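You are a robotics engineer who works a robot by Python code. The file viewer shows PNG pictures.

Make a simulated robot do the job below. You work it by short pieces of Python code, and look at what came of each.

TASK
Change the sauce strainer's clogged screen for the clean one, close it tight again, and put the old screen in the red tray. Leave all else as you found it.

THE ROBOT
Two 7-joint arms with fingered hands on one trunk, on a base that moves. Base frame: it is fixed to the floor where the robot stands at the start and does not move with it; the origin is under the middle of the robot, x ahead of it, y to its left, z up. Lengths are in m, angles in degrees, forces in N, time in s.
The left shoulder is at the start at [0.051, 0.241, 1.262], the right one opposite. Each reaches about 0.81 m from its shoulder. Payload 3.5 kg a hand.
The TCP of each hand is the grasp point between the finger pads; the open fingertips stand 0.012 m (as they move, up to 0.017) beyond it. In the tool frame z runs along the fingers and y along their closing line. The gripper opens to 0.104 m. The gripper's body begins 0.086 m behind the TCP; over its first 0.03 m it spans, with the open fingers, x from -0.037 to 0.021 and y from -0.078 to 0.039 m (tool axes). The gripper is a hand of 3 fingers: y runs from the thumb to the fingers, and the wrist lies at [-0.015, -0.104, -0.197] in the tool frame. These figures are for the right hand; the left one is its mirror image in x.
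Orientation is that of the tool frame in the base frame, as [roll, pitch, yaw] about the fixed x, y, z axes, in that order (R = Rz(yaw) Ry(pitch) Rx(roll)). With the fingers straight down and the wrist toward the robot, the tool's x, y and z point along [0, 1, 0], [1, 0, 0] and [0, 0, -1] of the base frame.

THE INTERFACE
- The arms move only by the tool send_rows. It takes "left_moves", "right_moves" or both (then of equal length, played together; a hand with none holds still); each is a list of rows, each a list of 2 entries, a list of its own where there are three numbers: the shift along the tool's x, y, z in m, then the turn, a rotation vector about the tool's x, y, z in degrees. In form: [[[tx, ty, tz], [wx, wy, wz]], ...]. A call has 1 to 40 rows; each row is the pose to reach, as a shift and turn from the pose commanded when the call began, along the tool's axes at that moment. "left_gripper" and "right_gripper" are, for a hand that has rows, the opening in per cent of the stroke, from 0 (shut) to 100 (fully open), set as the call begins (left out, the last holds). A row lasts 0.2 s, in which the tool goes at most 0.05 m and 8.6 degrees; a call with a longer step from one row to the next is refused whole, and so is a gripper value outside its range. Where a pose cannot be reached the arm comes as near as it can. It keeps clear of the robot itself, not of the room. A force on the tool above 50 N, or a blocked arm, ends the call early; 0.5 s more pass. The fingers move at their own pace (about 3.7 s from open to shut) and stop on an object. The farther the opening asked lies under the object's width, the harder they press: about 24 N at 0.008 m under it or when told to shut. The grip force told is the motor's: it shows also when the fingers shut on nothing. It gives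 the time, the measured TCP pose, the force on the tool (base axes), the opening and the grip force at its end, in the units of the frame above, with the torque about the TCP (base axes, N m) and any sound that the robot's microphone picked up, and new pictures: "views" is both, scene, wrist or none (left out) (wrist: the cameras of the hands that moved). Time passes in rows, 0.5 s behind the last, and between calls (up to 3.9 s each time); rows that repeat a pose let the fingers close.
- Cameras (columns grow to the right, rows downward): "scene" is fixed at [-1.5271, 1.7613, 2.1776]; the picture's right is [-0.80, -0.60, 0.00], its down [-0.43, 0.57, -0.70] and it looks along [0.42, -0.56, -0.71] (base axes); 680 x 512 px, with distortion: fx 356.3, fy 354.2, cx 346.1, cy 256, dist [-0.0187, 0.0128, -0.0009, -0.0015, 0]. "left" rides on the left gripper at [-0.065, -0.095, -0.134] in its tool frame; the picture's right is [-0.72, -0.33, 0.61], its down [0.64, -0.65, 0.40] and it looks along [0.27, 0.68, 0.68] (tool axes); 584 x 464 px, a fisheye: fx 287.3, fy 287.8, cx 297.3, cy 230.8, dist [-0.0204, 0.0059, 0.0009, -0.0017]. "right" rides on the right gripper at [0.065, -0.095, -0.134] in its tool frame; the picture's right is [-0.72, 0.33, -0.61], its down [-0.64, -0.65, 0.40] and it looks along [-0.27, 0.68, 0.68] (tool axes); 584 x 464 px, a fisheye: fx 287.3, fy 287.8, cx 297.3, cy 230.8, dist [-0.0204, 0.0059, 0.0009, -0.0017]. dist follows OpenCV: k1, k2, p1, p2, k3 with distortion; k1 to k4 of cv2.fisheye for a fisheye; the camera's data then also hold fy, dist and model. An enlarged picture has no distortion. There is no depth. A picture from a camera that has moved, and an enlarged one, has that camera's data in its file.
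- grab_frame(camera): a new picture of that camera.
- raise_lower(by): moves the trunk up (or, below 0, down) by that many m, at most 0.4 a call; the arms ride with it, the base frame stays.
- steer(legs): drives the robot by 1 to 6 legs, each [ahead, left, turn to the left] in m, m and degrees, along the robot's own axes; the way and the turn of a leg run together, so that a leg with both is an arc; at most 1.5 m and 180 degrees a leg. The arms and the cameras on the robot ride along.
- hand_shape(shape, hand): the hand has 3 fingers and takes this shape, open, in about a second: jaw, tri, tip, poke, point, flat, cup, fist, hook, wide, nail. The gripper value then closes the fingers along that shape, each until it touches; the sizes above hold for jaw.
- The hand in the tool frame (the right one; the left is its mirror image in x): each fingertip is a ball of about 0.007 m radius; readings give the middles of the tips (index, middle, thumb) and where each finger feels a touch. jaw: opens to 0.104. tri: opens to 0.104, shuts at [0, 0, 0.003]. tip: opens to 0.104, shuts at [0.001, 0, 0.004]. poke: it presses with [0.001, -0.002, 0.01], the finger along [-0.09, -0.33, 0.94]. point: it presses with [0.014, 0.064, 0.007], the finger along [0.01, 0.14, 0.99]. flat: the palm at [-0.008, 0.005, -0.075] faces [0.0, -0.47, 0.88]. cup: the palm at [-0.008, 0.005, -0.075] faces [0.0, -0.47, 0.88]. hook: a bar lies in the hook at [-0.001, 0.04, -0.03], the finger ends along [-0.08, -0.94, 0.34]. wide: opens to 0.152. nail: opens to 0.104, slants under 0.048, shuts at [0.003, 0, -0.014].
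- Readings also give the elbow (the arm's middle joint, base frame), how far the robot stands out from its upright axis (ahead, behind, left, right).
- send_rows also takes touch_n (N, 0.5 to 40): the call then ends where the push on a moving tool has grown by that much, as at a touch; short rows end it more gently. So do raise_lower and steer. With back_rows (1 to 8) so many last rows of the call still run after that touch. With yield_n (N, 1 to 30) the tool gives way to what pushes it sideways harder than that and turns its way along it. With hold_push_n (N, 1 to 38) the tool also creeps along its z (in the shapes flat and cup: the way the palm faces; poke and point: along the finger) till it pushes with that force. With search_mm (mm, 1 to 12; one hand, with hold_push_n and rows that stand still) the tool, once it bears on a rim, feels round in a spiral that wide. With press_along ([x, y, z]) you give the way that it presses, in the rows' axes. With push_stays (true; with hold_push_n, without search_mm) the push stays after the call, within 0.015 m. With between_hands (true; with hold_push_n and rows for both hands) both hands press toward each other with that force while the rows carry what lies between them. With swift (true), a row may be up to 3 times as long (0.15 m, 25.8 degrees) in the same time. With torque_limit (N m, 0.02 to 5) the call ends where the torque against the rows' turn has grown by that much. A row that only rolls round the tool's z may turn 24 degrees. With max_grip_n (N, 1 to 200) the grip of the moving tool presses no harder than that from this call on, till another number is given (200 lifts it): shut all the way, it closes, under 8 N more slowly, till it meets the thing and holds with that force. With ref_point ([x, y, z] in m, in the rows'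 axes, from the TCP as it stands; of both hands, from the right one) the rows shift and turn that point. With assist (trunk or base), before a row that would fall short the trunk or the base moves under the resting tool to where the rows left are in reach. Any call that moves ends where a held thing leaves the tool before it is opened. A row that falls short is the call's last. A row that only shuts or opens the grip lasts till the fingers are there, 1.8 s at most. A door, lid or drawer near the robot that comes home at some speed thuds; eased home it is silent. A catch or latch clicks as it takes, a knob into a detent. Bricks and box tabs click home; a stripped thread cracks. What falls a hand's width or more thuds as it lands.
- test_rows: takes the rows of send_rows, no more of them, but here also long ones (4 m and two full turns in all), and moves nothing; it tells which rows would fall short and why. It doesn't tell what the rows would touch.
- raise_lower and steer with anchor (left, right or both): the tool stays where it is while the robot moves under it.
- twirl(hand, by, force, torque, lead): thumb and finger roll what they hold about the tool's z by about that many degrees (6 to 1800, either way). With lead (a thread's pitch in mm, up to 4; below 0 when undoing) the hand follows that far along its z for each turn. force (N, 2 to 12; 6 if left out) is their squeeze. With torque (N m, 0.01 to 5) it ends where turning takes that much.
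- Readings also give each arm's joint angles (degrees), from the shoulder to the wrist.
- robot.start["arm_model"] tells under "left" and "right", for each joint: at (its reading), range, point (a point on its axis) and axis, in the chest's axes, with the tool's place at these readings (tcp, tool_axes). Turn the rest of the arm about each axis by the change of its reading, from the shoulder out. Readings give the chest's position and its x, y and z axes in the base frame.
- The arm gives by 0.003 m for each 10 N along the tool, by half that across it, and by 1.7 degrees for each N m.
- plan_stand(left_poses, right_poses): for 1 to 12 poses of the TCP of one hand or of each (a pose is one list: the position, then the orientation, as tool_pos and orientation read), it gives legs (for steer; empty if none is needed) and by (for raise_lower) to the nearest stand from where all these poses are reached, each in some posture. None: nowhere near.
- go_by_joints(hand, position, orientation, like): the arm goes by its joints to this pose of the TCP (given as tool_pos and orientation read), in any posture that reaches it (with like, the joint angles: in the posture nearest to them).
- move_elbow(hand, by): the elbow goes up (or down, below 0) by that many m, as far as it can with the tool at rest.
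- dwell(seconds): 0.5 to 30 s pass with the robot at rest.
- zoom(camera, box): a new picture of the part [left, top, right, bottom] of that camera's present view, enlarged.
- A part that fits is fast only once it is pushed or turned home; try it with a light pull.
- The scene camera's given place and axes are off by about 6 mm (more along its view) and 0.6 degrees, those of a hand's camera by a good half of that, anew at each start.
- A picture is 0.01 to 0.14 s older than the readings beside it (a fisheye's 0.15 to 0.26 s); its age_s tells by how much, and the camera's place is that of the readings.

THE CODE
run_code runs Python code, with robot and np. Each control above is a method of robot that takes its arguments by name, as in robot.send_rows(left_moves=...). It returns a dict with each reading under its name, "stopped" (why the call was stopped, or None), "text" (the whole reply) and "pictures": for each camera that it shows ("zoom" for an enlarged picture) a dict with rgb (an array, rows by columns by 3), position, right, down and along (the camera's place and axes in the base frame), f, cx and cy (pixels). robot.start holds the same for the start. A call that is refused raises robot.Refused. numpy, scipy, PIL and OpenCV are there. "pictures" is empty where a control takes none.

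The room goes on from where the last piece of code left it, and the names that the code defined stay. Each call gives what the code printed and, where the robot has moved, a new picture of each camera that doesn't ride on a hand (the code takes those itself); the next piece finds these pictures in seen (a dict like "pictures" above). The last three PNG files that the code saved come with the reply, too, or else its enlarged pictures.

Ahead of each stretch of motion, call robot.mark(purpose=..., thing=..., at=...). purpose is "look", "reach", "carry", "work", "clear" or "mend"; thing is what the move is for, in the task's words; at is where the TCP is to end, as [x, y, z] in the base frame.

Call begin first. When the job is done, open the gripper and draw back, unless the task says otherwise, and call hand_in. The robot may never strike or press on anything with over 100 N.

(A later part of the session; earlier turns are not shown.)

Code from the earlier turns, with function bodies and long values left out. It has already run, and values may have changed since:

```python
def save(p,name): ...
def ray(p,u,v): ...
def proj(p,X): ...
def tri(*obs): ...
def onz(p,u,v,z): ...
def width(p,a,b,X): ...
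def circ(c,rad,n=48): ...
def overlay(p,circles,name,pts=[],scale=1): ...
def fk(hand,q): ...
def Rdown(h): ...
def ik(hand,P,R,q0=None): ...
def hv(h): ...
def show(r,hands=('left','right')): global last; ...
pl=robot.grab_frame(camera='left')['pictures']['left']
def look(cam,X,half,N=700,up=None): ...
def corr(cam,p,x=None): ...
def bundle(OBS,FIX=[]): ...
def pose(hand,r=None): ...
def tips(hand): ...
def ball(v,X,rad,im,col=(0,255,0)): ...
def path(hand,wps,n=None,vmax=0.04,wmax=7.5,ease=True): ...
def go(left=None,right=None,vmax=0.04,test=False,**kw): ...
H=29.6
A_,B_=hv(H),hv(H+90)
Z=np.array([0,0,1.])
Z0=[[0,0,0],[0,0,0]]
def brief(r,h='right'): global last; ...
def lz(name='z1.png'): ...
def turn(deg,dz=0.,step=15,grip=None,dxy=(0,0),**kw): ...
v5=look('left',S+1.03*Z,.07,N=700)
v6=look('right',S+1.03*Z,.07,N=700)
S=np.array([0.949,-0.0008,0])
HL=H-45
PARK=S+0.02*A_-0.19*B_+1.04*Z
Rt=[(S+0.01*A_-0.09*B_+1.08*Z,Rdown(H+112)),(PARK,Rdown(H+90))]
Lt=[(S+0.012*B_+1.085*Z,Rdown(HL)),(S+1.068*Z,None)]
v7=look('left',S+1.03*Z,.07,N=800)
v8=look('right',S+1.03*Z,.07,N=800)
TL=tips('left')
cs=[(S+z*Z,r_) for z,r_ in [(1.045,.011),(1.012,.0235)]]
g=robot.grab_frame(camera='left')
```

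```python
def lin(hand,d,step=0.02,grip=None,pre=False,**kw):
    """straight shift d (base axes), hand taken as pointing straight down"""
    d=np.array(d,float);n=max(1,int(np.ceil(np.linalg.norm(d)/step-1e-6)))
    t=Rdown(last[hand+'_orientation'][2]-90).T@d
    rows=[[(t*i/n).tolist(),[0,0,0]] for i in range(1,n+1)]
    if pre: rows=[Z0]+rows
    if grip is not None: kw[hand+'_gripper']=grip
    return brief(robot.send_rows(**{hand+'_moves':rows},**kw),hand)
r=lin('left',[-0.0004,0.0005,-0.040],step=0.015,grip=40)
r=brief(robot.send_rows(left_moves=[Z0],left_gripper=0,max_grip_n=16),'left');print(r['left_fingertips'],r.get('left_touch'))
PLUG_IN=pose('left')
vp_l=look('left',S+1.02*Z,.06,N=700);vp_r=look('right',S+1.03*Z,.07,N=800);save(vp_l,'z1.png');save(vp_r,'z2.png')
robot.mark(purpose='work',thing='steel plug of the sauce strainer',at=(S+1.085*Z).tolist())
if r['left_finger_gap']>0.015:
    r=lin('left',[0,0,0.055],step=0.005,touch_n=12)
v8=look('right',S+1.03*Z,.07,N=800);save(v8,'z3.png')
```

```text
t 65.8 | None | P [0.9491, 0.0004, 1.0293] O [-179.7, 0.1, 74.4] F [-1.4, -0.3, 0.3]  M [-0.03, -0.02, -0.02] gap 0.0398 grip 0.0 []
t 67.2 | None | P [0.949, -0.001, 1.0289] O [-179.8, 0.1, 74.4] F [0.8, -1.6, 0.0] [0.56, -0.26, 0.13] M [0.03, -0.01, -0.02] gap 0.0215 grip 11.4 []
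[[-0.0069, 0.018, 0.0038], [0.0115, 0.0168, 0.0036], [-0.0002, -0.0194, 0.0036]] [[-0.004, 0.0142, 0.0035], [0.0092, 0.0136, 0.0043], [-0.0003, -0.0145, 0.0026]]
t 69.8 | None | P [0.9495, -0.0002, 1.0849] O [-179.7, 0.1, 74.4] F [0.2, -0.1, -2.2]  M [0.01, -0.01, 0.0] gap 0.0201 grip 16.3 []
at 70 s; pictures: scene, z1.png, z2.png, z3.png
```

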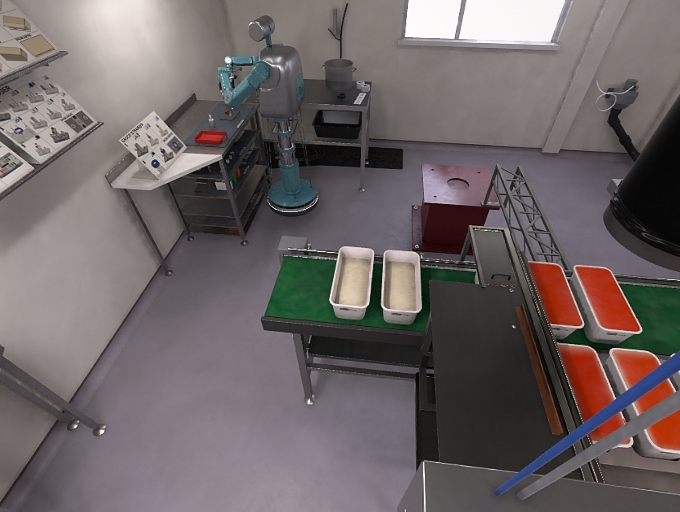

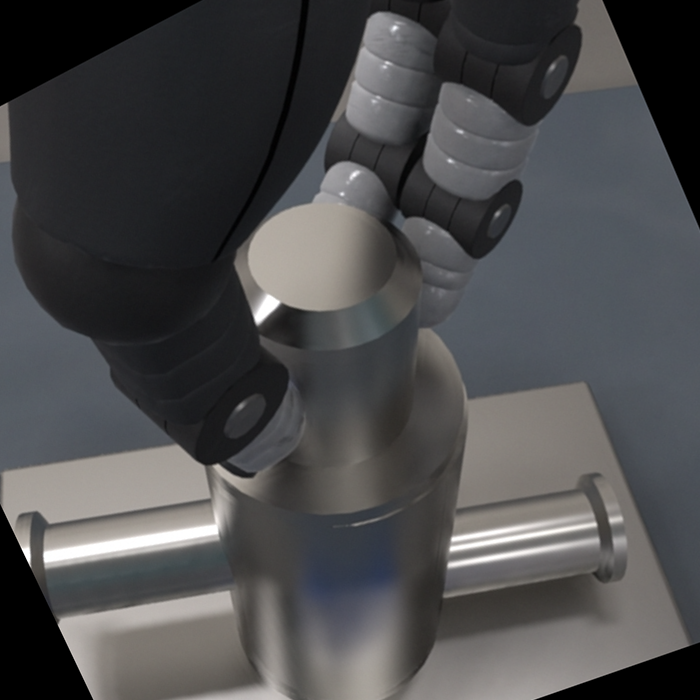

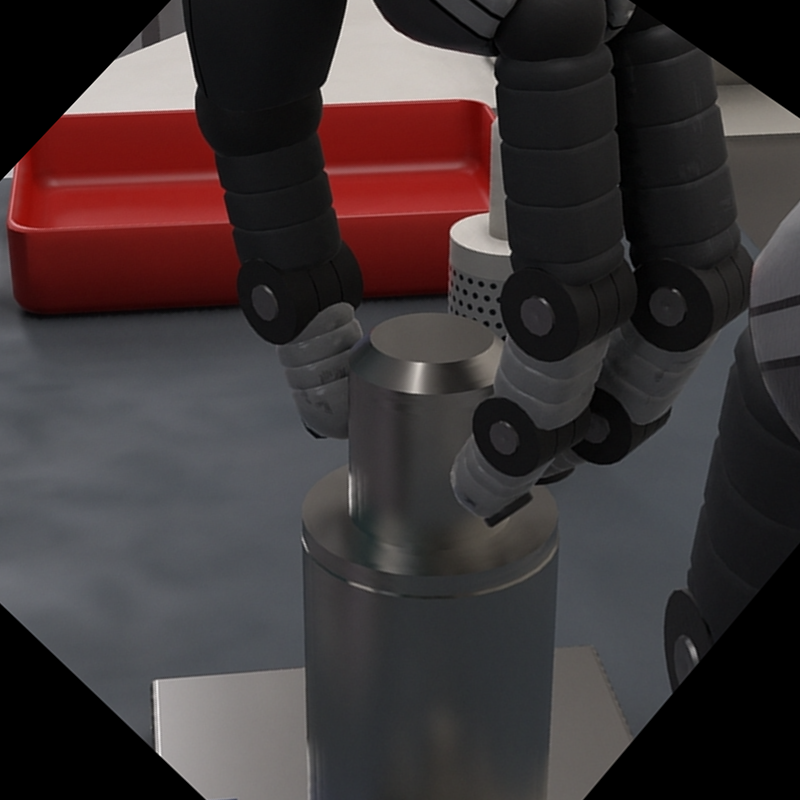

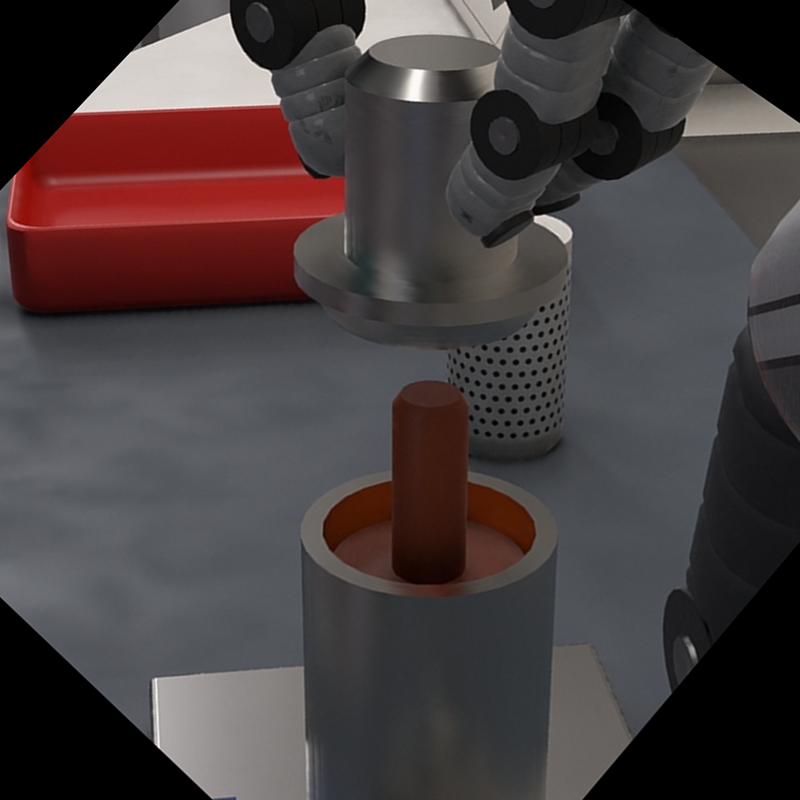

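```python
vo_r=v8; vo_l=look('left',S+1.03*Z,.07,N=800); save(vo_l,'z1.png')
PS=S-0.035*A_+0.15*B_
robot.mark(purpose='carry',thing='steel plug of the sauce strainer',at=(PS+0.938*Z).tolist())
W=[(S*0.4+PS*0.6+1.08*Z,Rdown(HL)),(PS+1.02*Z,None),(PS+0.957*Z,None)]
go(W,test=True)
r=go(W,vmax=0.035)
r=lin('left',[0,0,-0.032],step=0.004,touch_n=3)
v8=look('left',PS+.93*Z,.07,N=800);save(v8,'z2.png')
v9=look('left',S+1.01*Z,.05,N=800);save(v9,'z3.png')
```

```text
every row is in reach
left fingertips at the last pose, as now bent (base frame): [[0.859, 0.101, 0.951], [0.863, 0.118, 0.951], [0.826, 0.117, 0.952]]
t 71.8 stopped None
left [0.8437, 0.1143, 0.9553] [179.8, 0.0, 74.5] F [-0.5, -0.3, -1.1] M [0.01, 0.03, -0.01] gap 0.02 grip 16.0
t 73.5 | stopped in row 6 (left hand): the force on the tool changed by as much as was asked; the commanded pose now lies on the row's line, as far along as the tool got | P [0.8445, 0.1115, 0.9395] O [179.8, 0.1, 74.5] F [0.2, -0.6, -1.4]  M [0.03, 0.03, 0.01] gap 0.0202 grip 15.7 ["stopped in row 6 (left hand): the force on the tool changed by as much as was asked; the commanded pose now lies on the row's line, as far along as the tool got"]
at 74 s; pictures: scene, z1.png, z2.png, z3.png
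```

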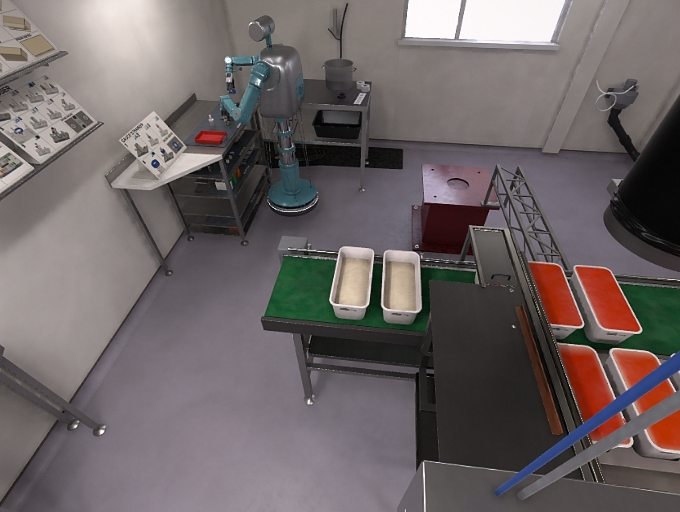

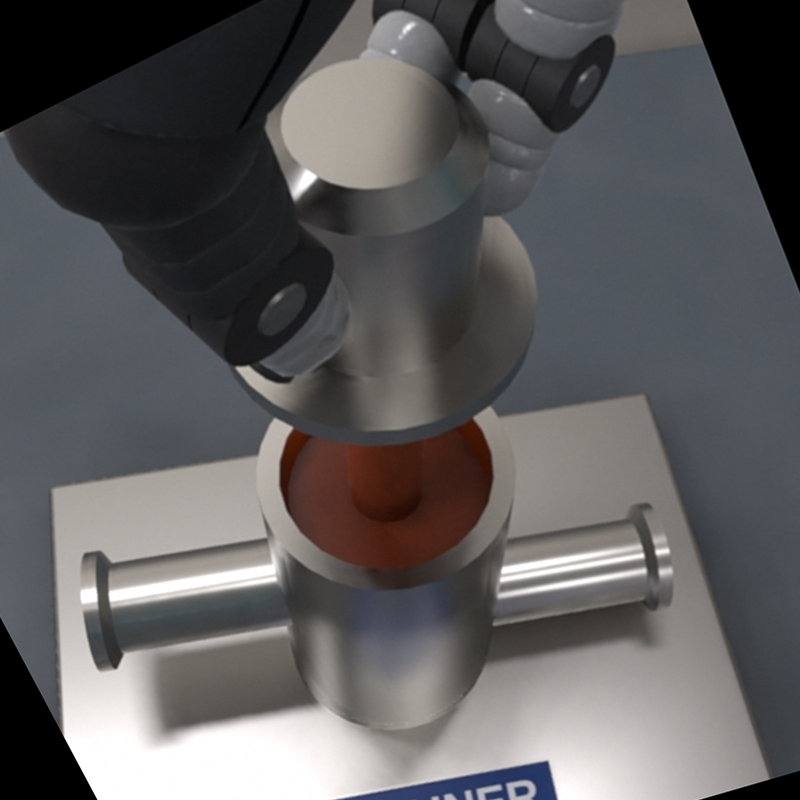

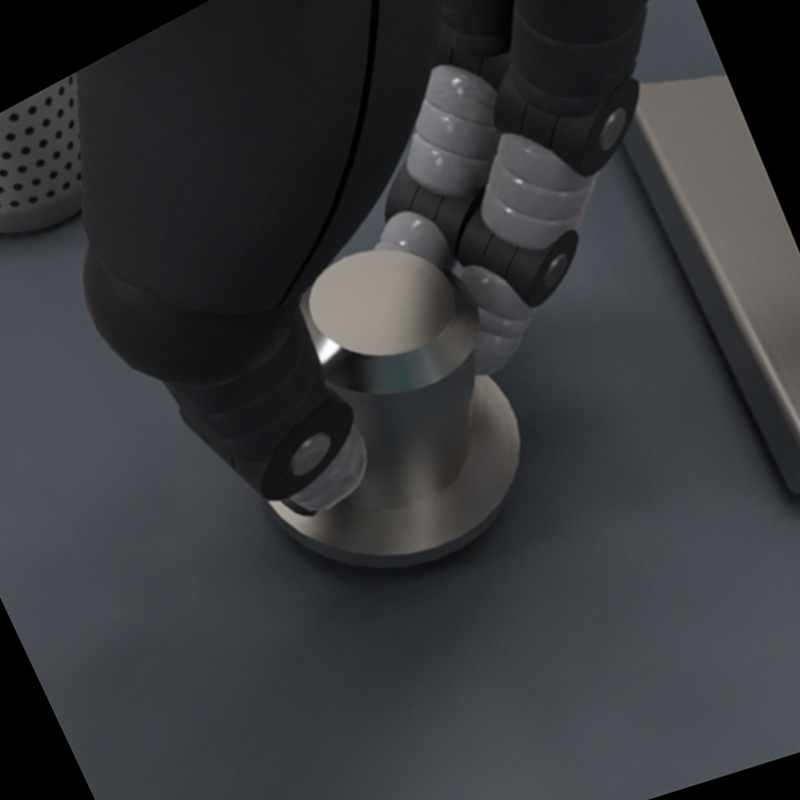

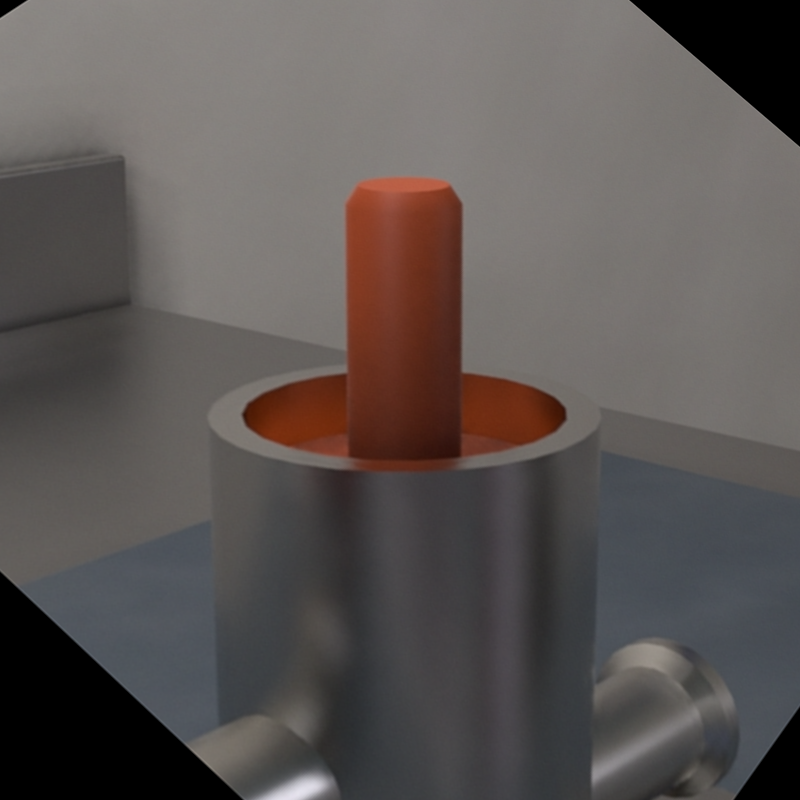

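```python
def onaxis(p,u,v,C):
    o,d=ray(p,u,v);t=((C-o)[:2]@d[:2])/(d[:2]@d[:2]);return o+t*d
print('stem top',onaxis(corr('left',v9),404,185,S),'rim',onaxis(corr('left',v9),404,416,S))
EST={}
def setest(hand,P,h): EST[hand]=(np.array(P,float),Rdown(h))
pose_read=pose
def pose(hand,r=None): return EST[hand] if (r is None and hand in EST) else pose_read(hand,r)
PLUG_SET=np.array([0.8442,0.1127,0.939])
robot.mark(purpose='clear',thing='steel plug of the sauce strainer',at=(PS+1.0*Z).tolist())
r=brief(robot.send_rows(left_moves=[[[0,0,0.0006],[0,0,0]]],left_gripper=35),'left')
setest('left',PLUG_SET,HL)
SL=np.array([0.949,-0.0009,0])
robot.mark(purpose='reach',thing='clogged screen',at=(SL+1.025*Z).tolist())
r=go([(PLUG_SET+0.06*Z,Rdown(HL)),(PS*0.7+S*0.3+1.06*Z,None),(SL+0.01*B_+1.072*Z,None),(SL+1.06*Z,None)],vmax=0.035)
EST.clear()
v8=look('right',S+1.03*Z,.07,N=800);save(v8,'z1.png')
v9=look('left',S+1.03*Z,.06,N=800);save(v9,'z2.png')
save(robot.grab_frame(camera='right')['pictures']['right'],'z3.png')
```

```text
stem top [0.9495 0.0005 1.0331] rim [0.9495 0.0006 1.0048]
t 74.8 | None | P [0.8444, 0.1118, 0.938] O [179.8, 0.0, 74.5] F [-0.4, 0.0, -0.4]  M [0.02, -0.05, 0.02] gap 0.0352 grip 0.1 []
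t 76.9 stopped None
left [0.9494, -0.0018, 1.06] [179.9, 0.0, 74.5] F [-0.7, 0.5, 0.6] M [0.0, 0.0, 0.02] gap 0.0354 grip 0.1
at 77 s; pictures: scene, z1.png, z2.png, z3.png
```

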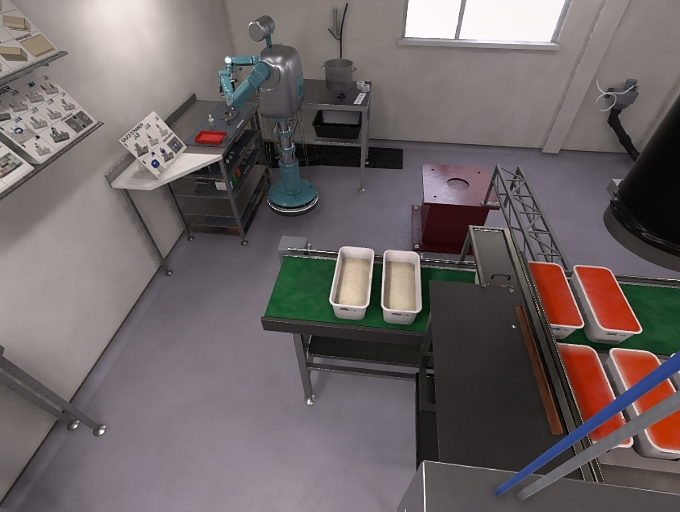

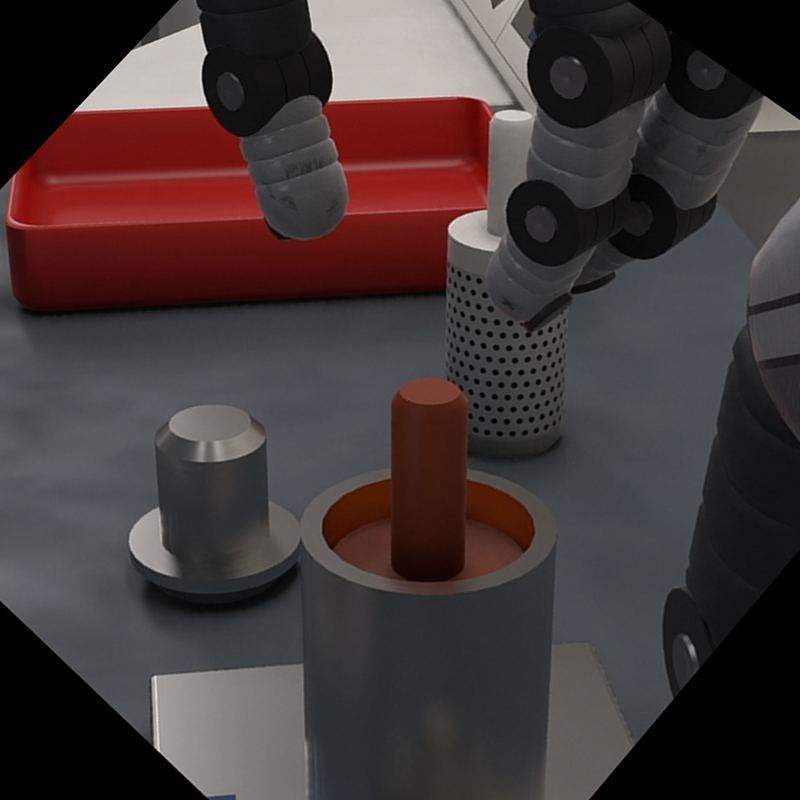

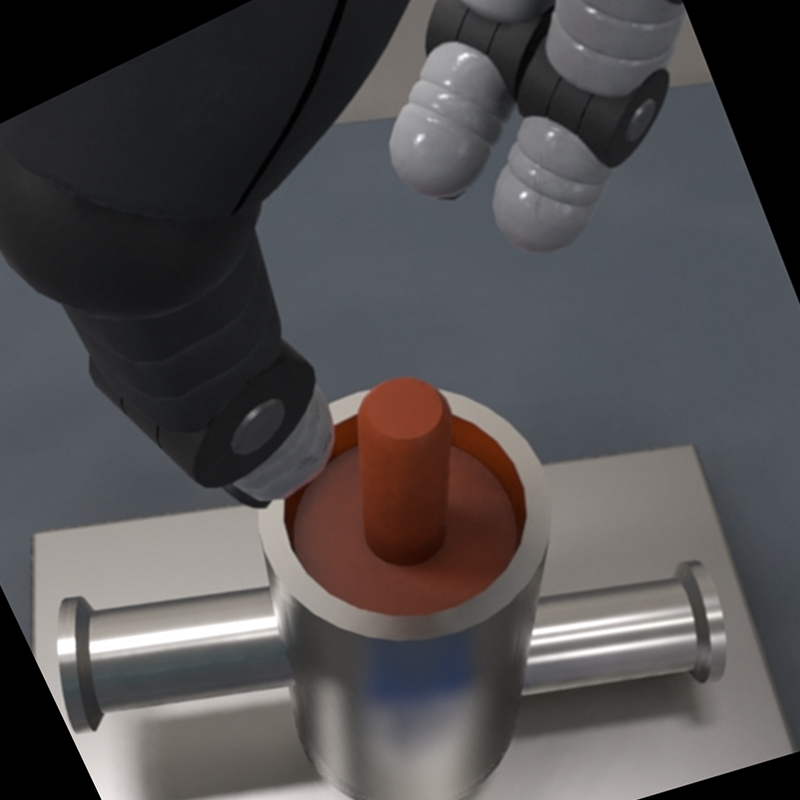

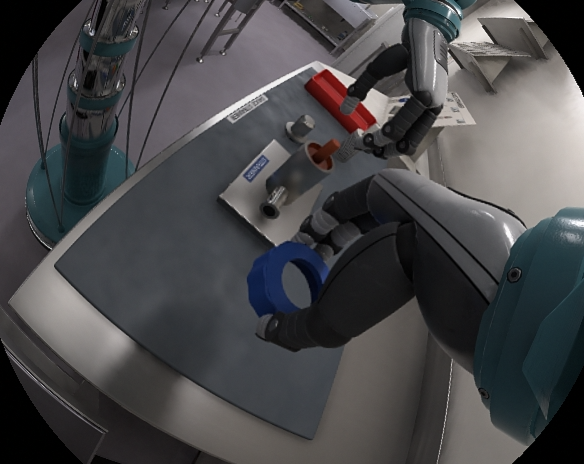

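```python
X=onz(corr('left',v9),405,407,1.034);X2=onz(corr('left',v9),404,512,1.0055);P,R=pose('left');print(X,X2,R.T@(X-P),R.T@(X2-P))
vold_r=v8;vold_l=v9
d=(X+X2)/2-P-R@np.array([0.0015,0,0]);d[2]=1.0235-P[2];print(d)
d[:2]=np.clip(d[:2],-0.002,0.002)
r=lin('left',d,step=0.013,grip=26)
r=brief(robot.send_rows(left_moves=[Z0,Z0],left_gripper=0,max_grip_n=10),'left');print(r['left_fingertips'],r.get('left_touch'))
SCR_IN=pose('left')
vs_l=look('left',S+1.02*Z,.06,N=700);vs_r=look('right',S+1.03*Z,.07,N=800);save(vs_l,'z1.png');save(vs_r,'z2.png')
```

```text
[ 0.9487 -0.0044  1.034 ] [ 0.9481 -0.0045  1.0055] [-0.0027 -0.      0.026 ] [-0.0029 -0.0006  0.0545]
[-0.0014 -0.0041 -0.0365]
t 78.0 | None | P [0.9491, -0.0042, 1.0237] O [179.8, 0.0, 74.5] F [-0.3, -0.2, 0.7]  M [-0.01, -0.02, 0.01] gap 0.0288 grip 0.0 []
t 79.9 | None | P [0.949, -0.0043, 1.0242] O [179.8, 0.0, 74.5] F [-0.2, -0.4, 1.1] [-0.04, -0.01, 0.44] M [0.0, 0.03, 0.02] gap 0.0041 grip 6.8 []
[[-0.0059, 0.0068, 0.0044], [0.0109, 0.01, 0.0037], [-0.0008, -0.0107, 0.0029]] [[-0.0019, 0.0038, 0.0038], [0.0076, 0.0061, 0.0039], [0.0005, -0.0041, 0.0033]]
at 80 s; pictures: scene, z1.png, z2.png
```

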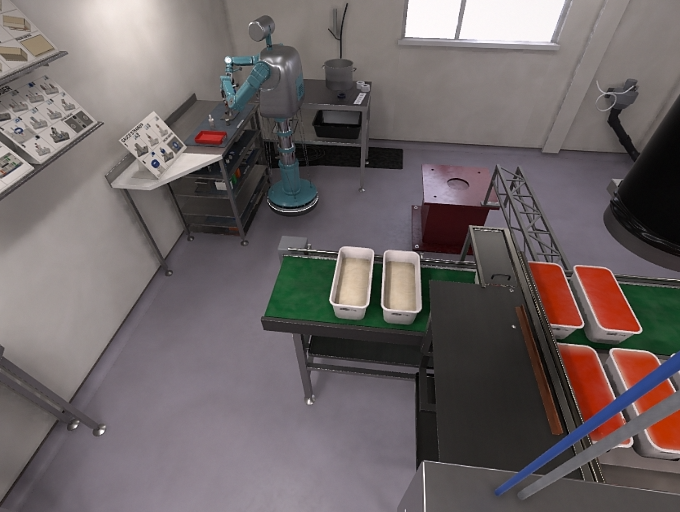

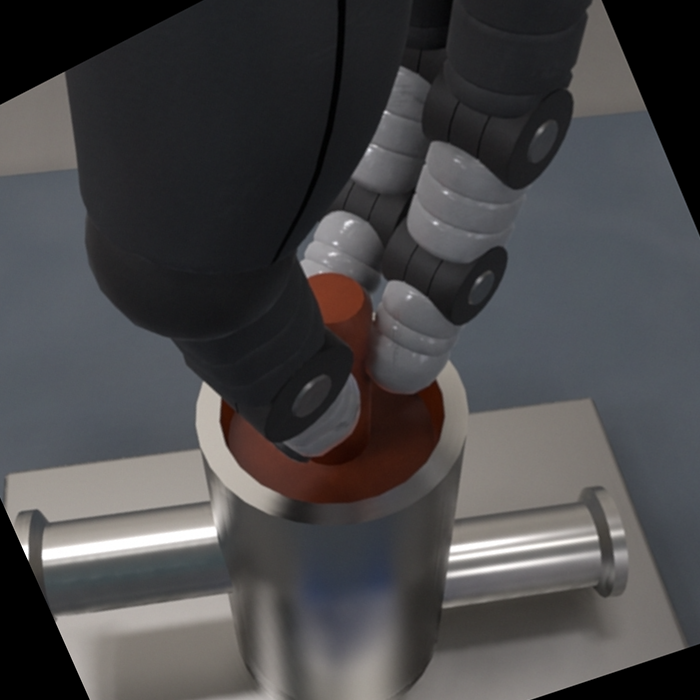

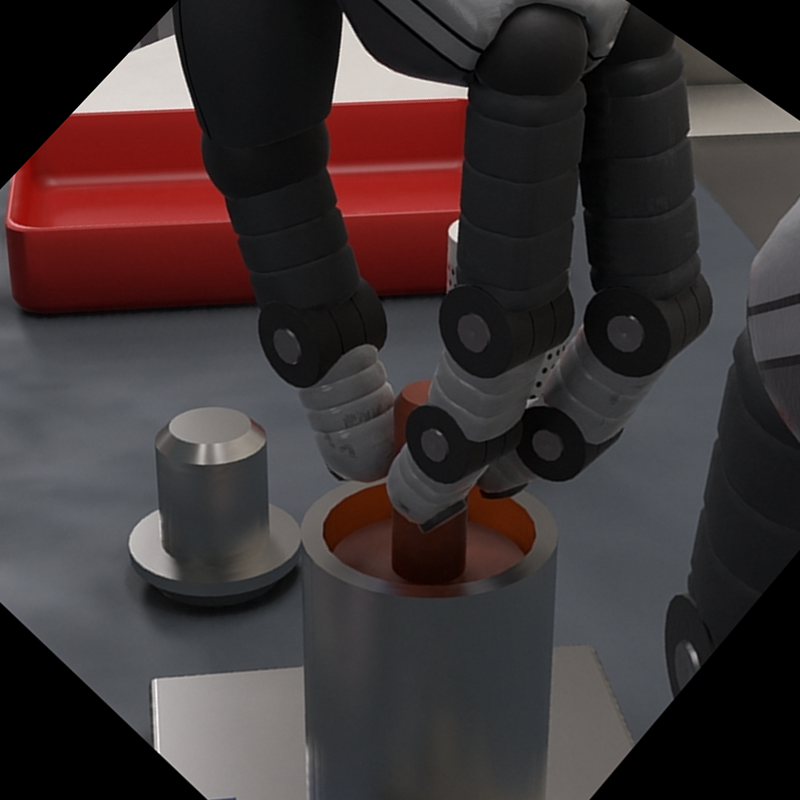

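```python
vs_l=look('left',S+1.02*Z,.06,N=700)
robot.mark(purpose='work',thing='clogged screen',at=(S+1.125*Z).tolist())
r=lin('left',[0,0.001,0.10],step=0.005,touch_n=10);print(r['left_fingertips'],r.get('left_touch'))
save(look('left',S+1.06*Z,.08,N=700),'z1.png');save(look('right',S+1.06*Z,.09,N=800),'z2.png')
```

```text
t 84.5 | None | P [0.9479, -0.0026, 1.1225] O [179.8, 0.0, 74.5] F [0.0, 0.4, -0.6]  M [0.0, 0.01, 0.01] gap 0.0057 grip 10.6 []
[[-0.0068, 0.0052, 0.0038], [0.0109, 0.01, 0.0037], [-0.0016, -0.0098, 0.0023]] [[-0.0014, 0.0043, 0.0042], [0.008, 0.0068, 0.0042], [0.0007, -0.0049, 0.0027]]
at 85 s; pictures: scene, z1.png, z2.png
```

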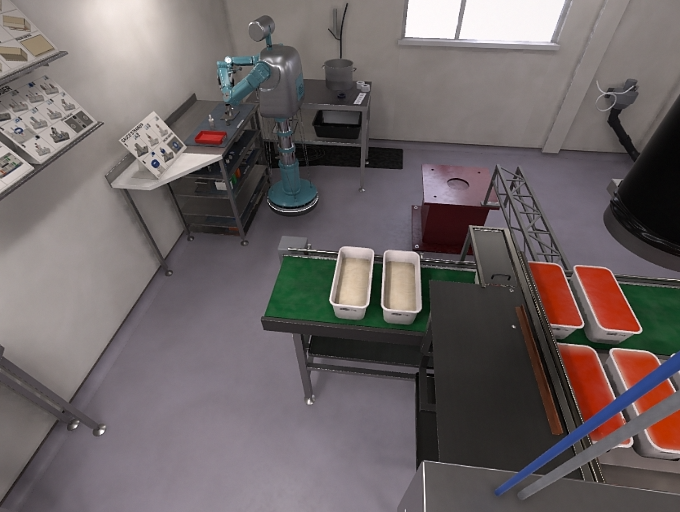

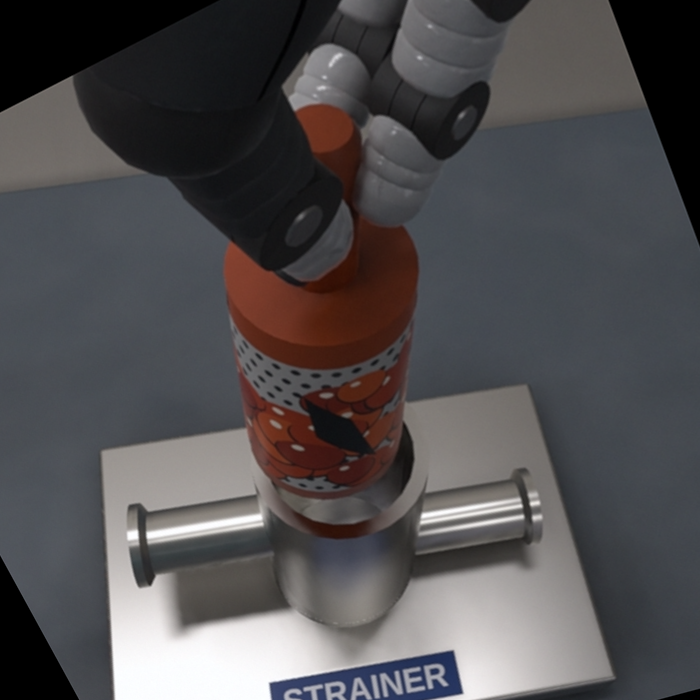

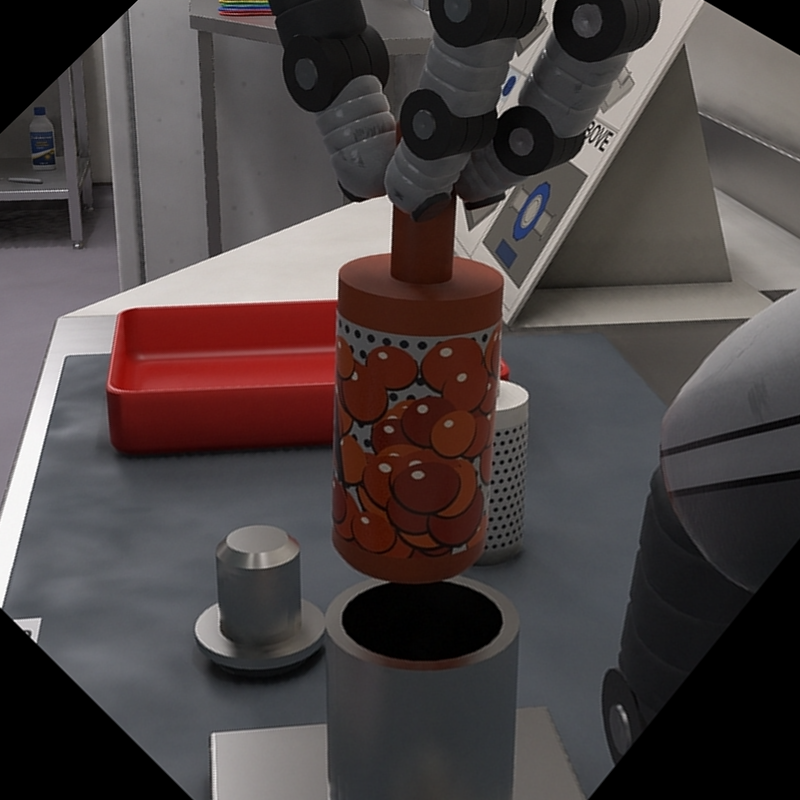

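```python
vh_l=look('left',S+1.04*Z,.07,N=800);vh_r=look('right',S+1.06*Z,.09,N=800);Ph=pose('left')
cl=corr('left',pl);T3=[onz(cl,u,v,0.942) for u,v in [(311,393),(385,346),(454,464)]];print(T3)
TC=(T3[0]+T3[2])/2;TC[2]=0;print(TC)
robot.mark(purpose='carry',thing='clogged screen',at=(TC+1.005*Z).tolist())
W=[(S*0.2+TC*0.8+1.125*Z,Rdown(HL+15)),(TC+1.085*Z,Rdown(HL+20)),(TC+1.025*Z,None)]
go(W,test=True)
r=go(W,vmax=0.035)
if not r['stopped']: r=lin('left',[0,0,-0.032],step=0.004,touch_n=2.5)
print(r.get('left_touch'))
save(look('left',TC+.96*Z,.13,N=800),'z1.png');save(look('right',TC+.96*Z,.13,N=800),'z2.png')
```

```text
[array([0.8004, 0.4592, 0.942 ]), array([0.8691, 0.3365, 0.942 ]), array([0.6974, 0.2393, 0.942 ])]
[0.7489 0.3493 0.    ]
every row is in reach
left fingertips at the last pose, as now bent (base frame): [[0.753, 0.343, 1.022], [0.756, 0.361, 1.022], [0.737, 0.347, 1.024]]
t 88.0 stopped None
left [0.7473, 0.3506, 1.0263] [-180.0, -0.2, 94.9] F [0.4, -0.2, 0.0] M [0.01, 0.03, 0.02] gap 0.0056 grip 9.7
t 89.7 | stopped in row 6 (left hand): the force on the tool changed by as much as was asked; the commanded pose now lies on the row's line, as far along as the tool got | P [0.7465, 0.3486, 1.0078] O [-180.0, -0.2, 94.9] F [-0.4, 0.8, 1.3]  M [0.0, -0.02, 0.0] gap 0.0057 grip 9.9 ["stopped in row 6 (left hand): the force on the tool changed by as much as was asked; the commanded pose now lies on the row's line, as far along as the tool got"]
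[[-0.0028, 0.0035, 0.0031], [0.0079, 0.006, 0.0034], [0.0005, -0.006, 0.0032]]
at 90 s; pictures: scene, z1.png, z2.png
```

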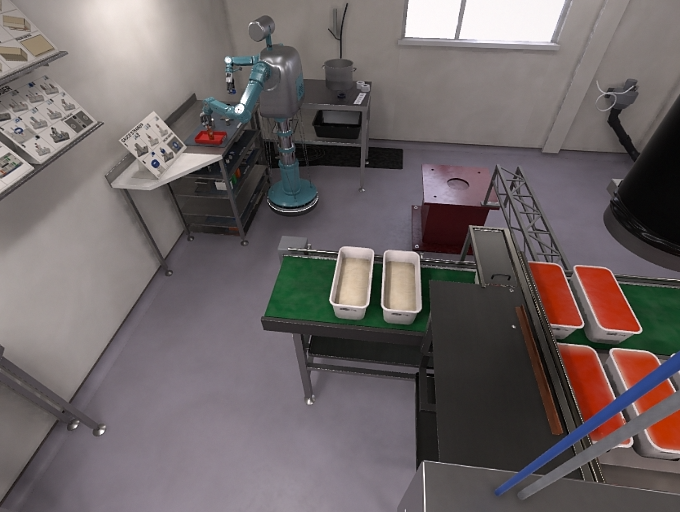

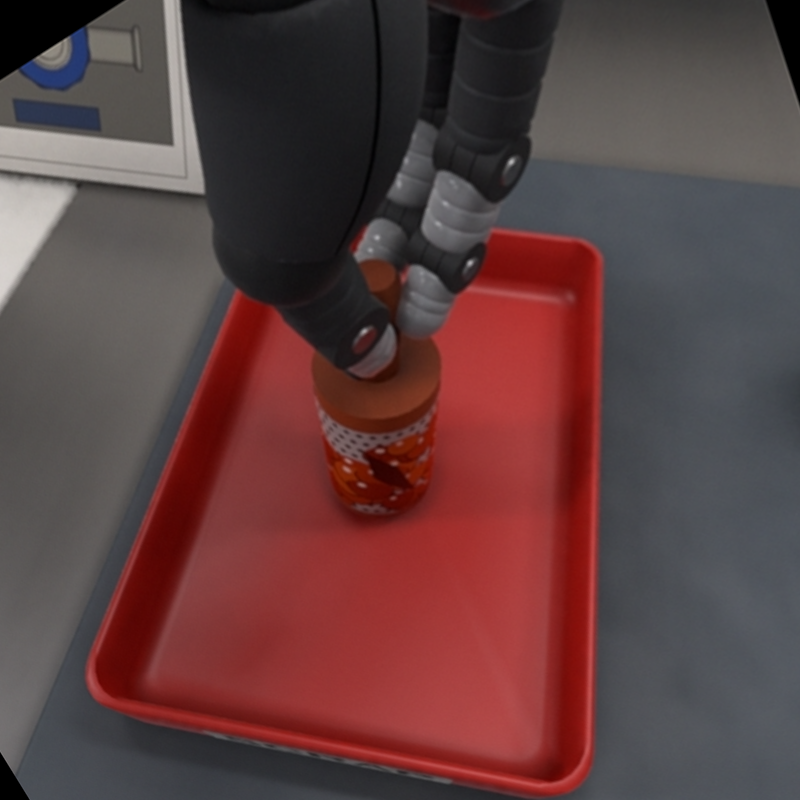

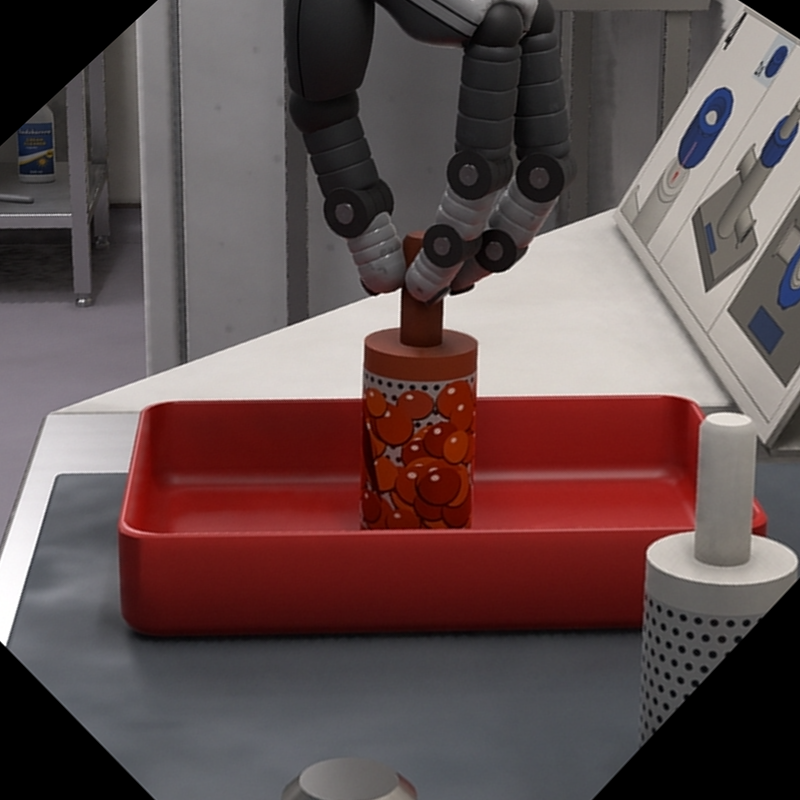

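```python
CS=np.array([0.891,0.221,0])
vc0=look('left',CS+.98*Z,.05,N=700);save(vc0,'z1.png')
robot.mark(purpose='clear',thing='clogged screen',at=(TC+1.05*Z).tolist())
r=brief(robot.send_rows(left_moves=[Z0],left_gripper=30),'left')
setest('left',[0.747,0.349,1.0075],HL+20.3)
robot.mark(purpose='reach',thing='clean screen',at=(CS+1.003*Z).tolist())
r=go([([0.747,0.349,1.055],None),(CS+0.015*B_+1.06*Z,Rdown(HL)),(CS+1.04*Z,None)],vmax=0.035)
EST.clear()
```

```text
t 91.1 | None | P [0.7466, 0.3487, 1.0076] O [-180.0, -0.2, 94.9] F [-1.0, -0.8, 0.1] [-0.08, 0.0, 0.09] M [-0.02, 0.01, 0.03] gap 0.0306 grip 0.0 []
t 93.4 stopped None
left [0.8925, 0.2197, 1.0417] [-179.8, 0.0, 74.4] F [0.7, -0.8, -0.3] M [-0.04, 0.02, 0.01] gap 0.0307 grip 0.0
at 93 s; pictures: scene, z1.png
```

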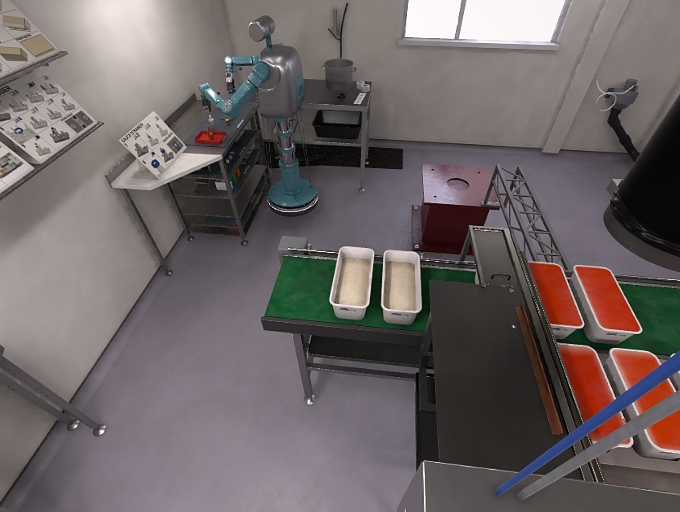

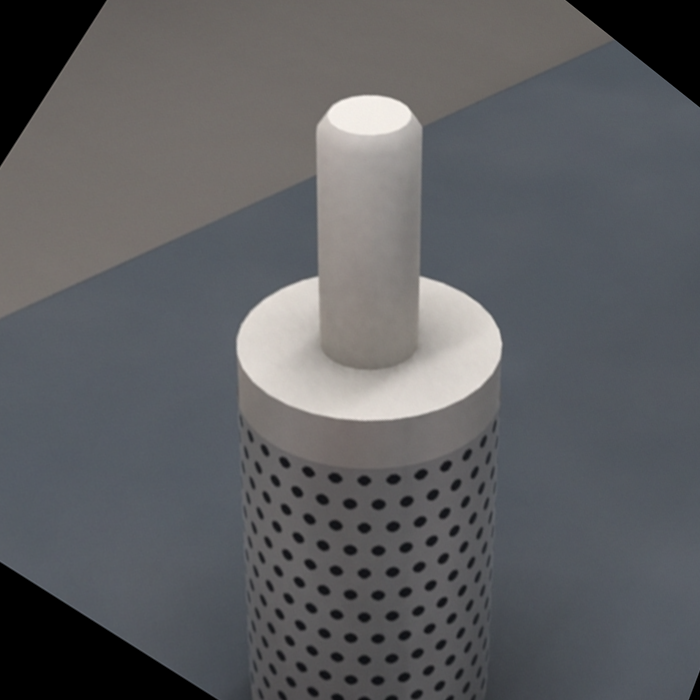

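```python
vc1=look('left',CS+1.0*Z,.06,N=800);save(vc1,'z1.png')
vc2=look('right',CS+1.0*Z,.13,N=800);save(vc2,'z2.png')
vb=look('right',S+1.0*Z,.04,N=600);save(vb,'z3.png')
```

```text
at 93 s; pictures: z1.png, z2.png, z3.png
```

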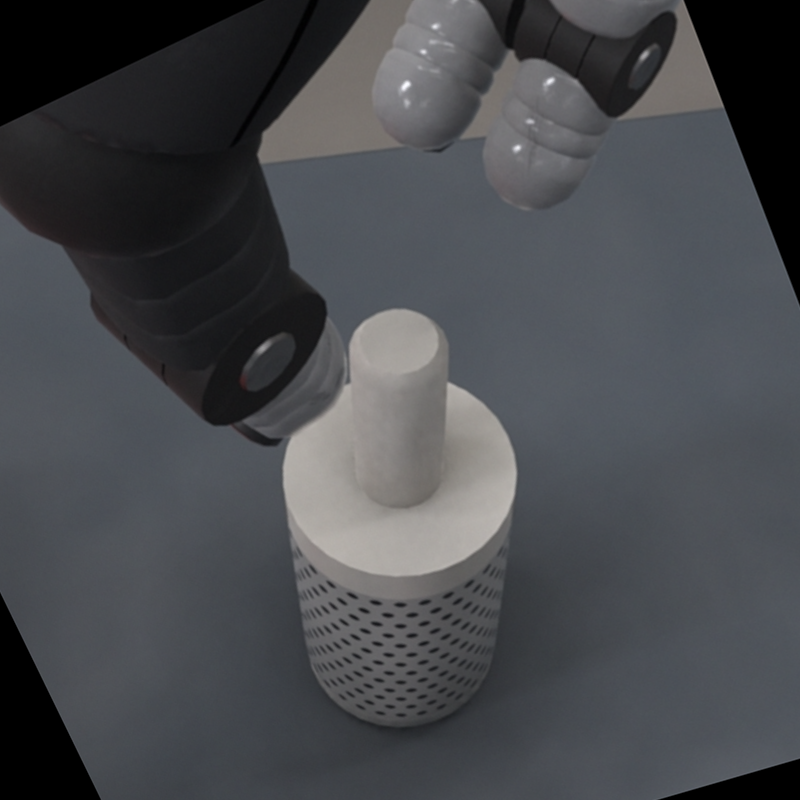

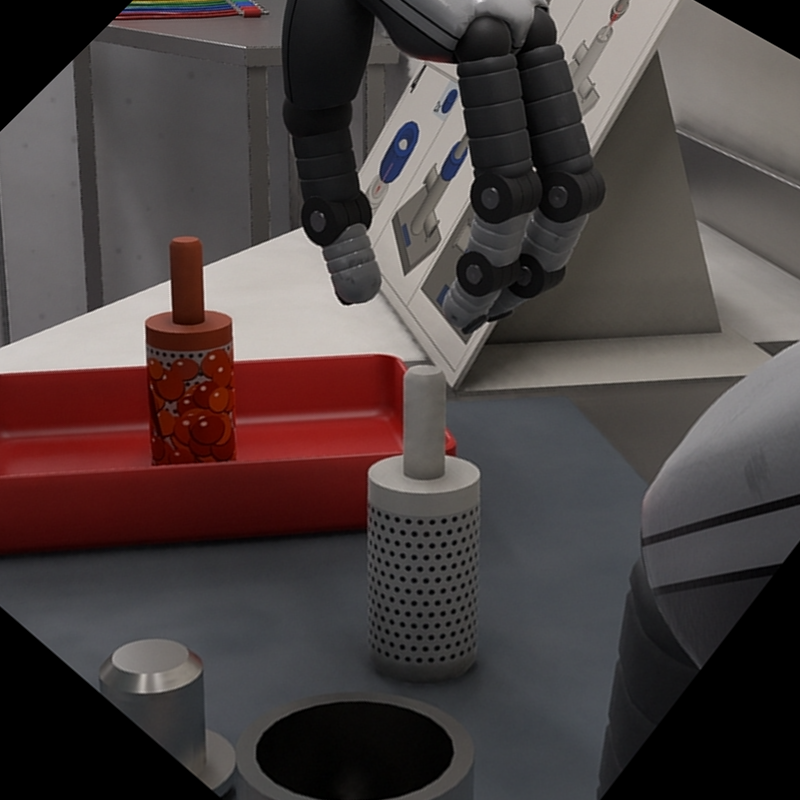

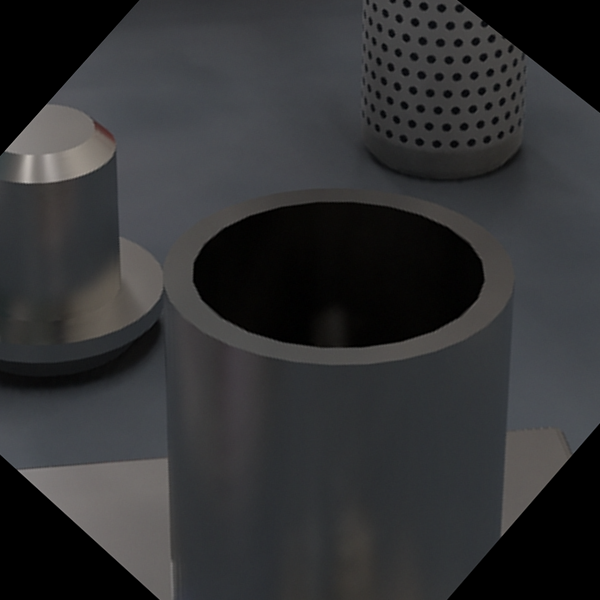

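```python
P,R=pose('left')
print(tri((corr('left',vc0),369,115),(corr('left',vc1),399,341)),tri((corr('left',vc0),369,345),(corr('left',vc1),400,472)))
for z in(1.0135,1.0145):
    X=onz(corr('left',vc1),399,341,z);X2=onz(corr('left',vc1),400,469,z-0.0375);print(X,X2,R.T@(X-P),R.T@(X2-P))
X=onz(corr('left',vc1),399,341,1.014)
overlay(corr('left',vc1),[(X,.0055),(X-.0375*Z,.0185),(X-.107*Z,.0175)],'z1.png',pts=tips('left'))
P0,R0=SCR_IN
Xo=P0+R0@np.array([.003,0,-.01])
overlay(corr('left',vs_l),[(Xo,.0055),(Xo-.029*Z,.0235),(Xo-.029*Z,.0194)],'z2.png')
```

```text
(array([0.8962, 0.2206, 1.0127]), [0.0004, 0.0004]) (array([0.8963, 0.2205, 0.9758]), [0.0003, 0.0003])
[0.8953 0.22   1.0135] [0.8965 0.2204 0.976 ] [0.001  0.0027 0.0282] [0.0017 0.0039 0.0657]
[0.8947 0.2198 1.0145] [0.896  0.2202 0.977 ] [0.0007 0.0022 0.0272] [0.0014 0.0035 0.0647]
at 93 s; pictures: z1.png, z2.png
```

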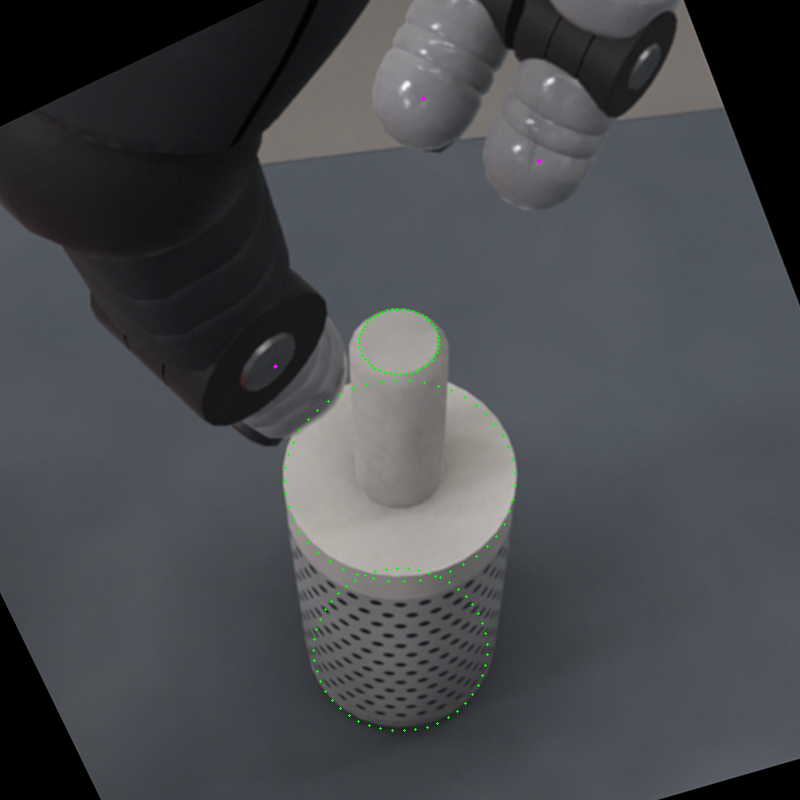

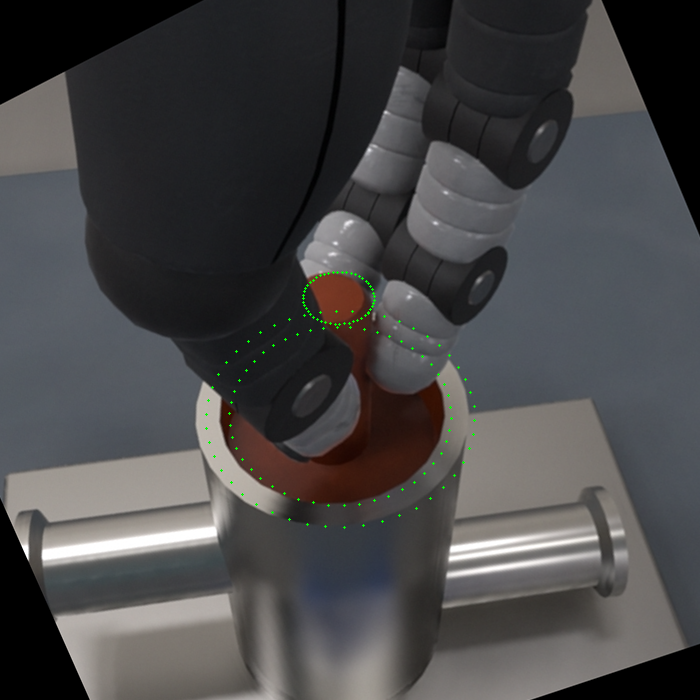

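```python
d=R@np.array([-0.0011,0.0032,0]);d[2]=-0.0385
r=lin('left',d,step=0.013,grip=24)
r=brief(robot.send_rows(left_moves=[Z0,Z0],left_gripper=0,max_grip_n=10),'left');print(r['left_fingertips'],r.get('left_touch'))
CS_GRIP=pose('left')
save(look('left',CS+.98*Z,.07,N=700),'z1.png');save(look('right',CS+.98*Z,.09,N=700),'z2.png')
```

```text
t 94.3 | None | P [0.8934, 0.2183, 1.0033] O [-179.9, 0.0, 74.4] F [0.1, 0.6, 0.4]  M [0.06, -0.04, -0.01] gap 0.0262 grip 0.1 []
t 96.2 | None | P [0.8934, 0.2181, 1.0035] O [-179.9, -0.1, 74.4] F [-0.2, -0.4, 0.0] [-0.05, 0.28, -0.04] M [-0.02, -0.04, 0.03] gap 0.0065 grip 7.1 []
[[-0.0072, 0.0076, 0.0031], [0.0108, 0.0069, 0.0036], [-0.0009, -0.0132, 0.0029]] [[-0.0015, 0.0033, 0.003], [0.0082, 0.0035, 0.0047], [0.0012, -0.0079, 0.0035]]
at 96 s; pictures: scene, z1.png, z2.png
```

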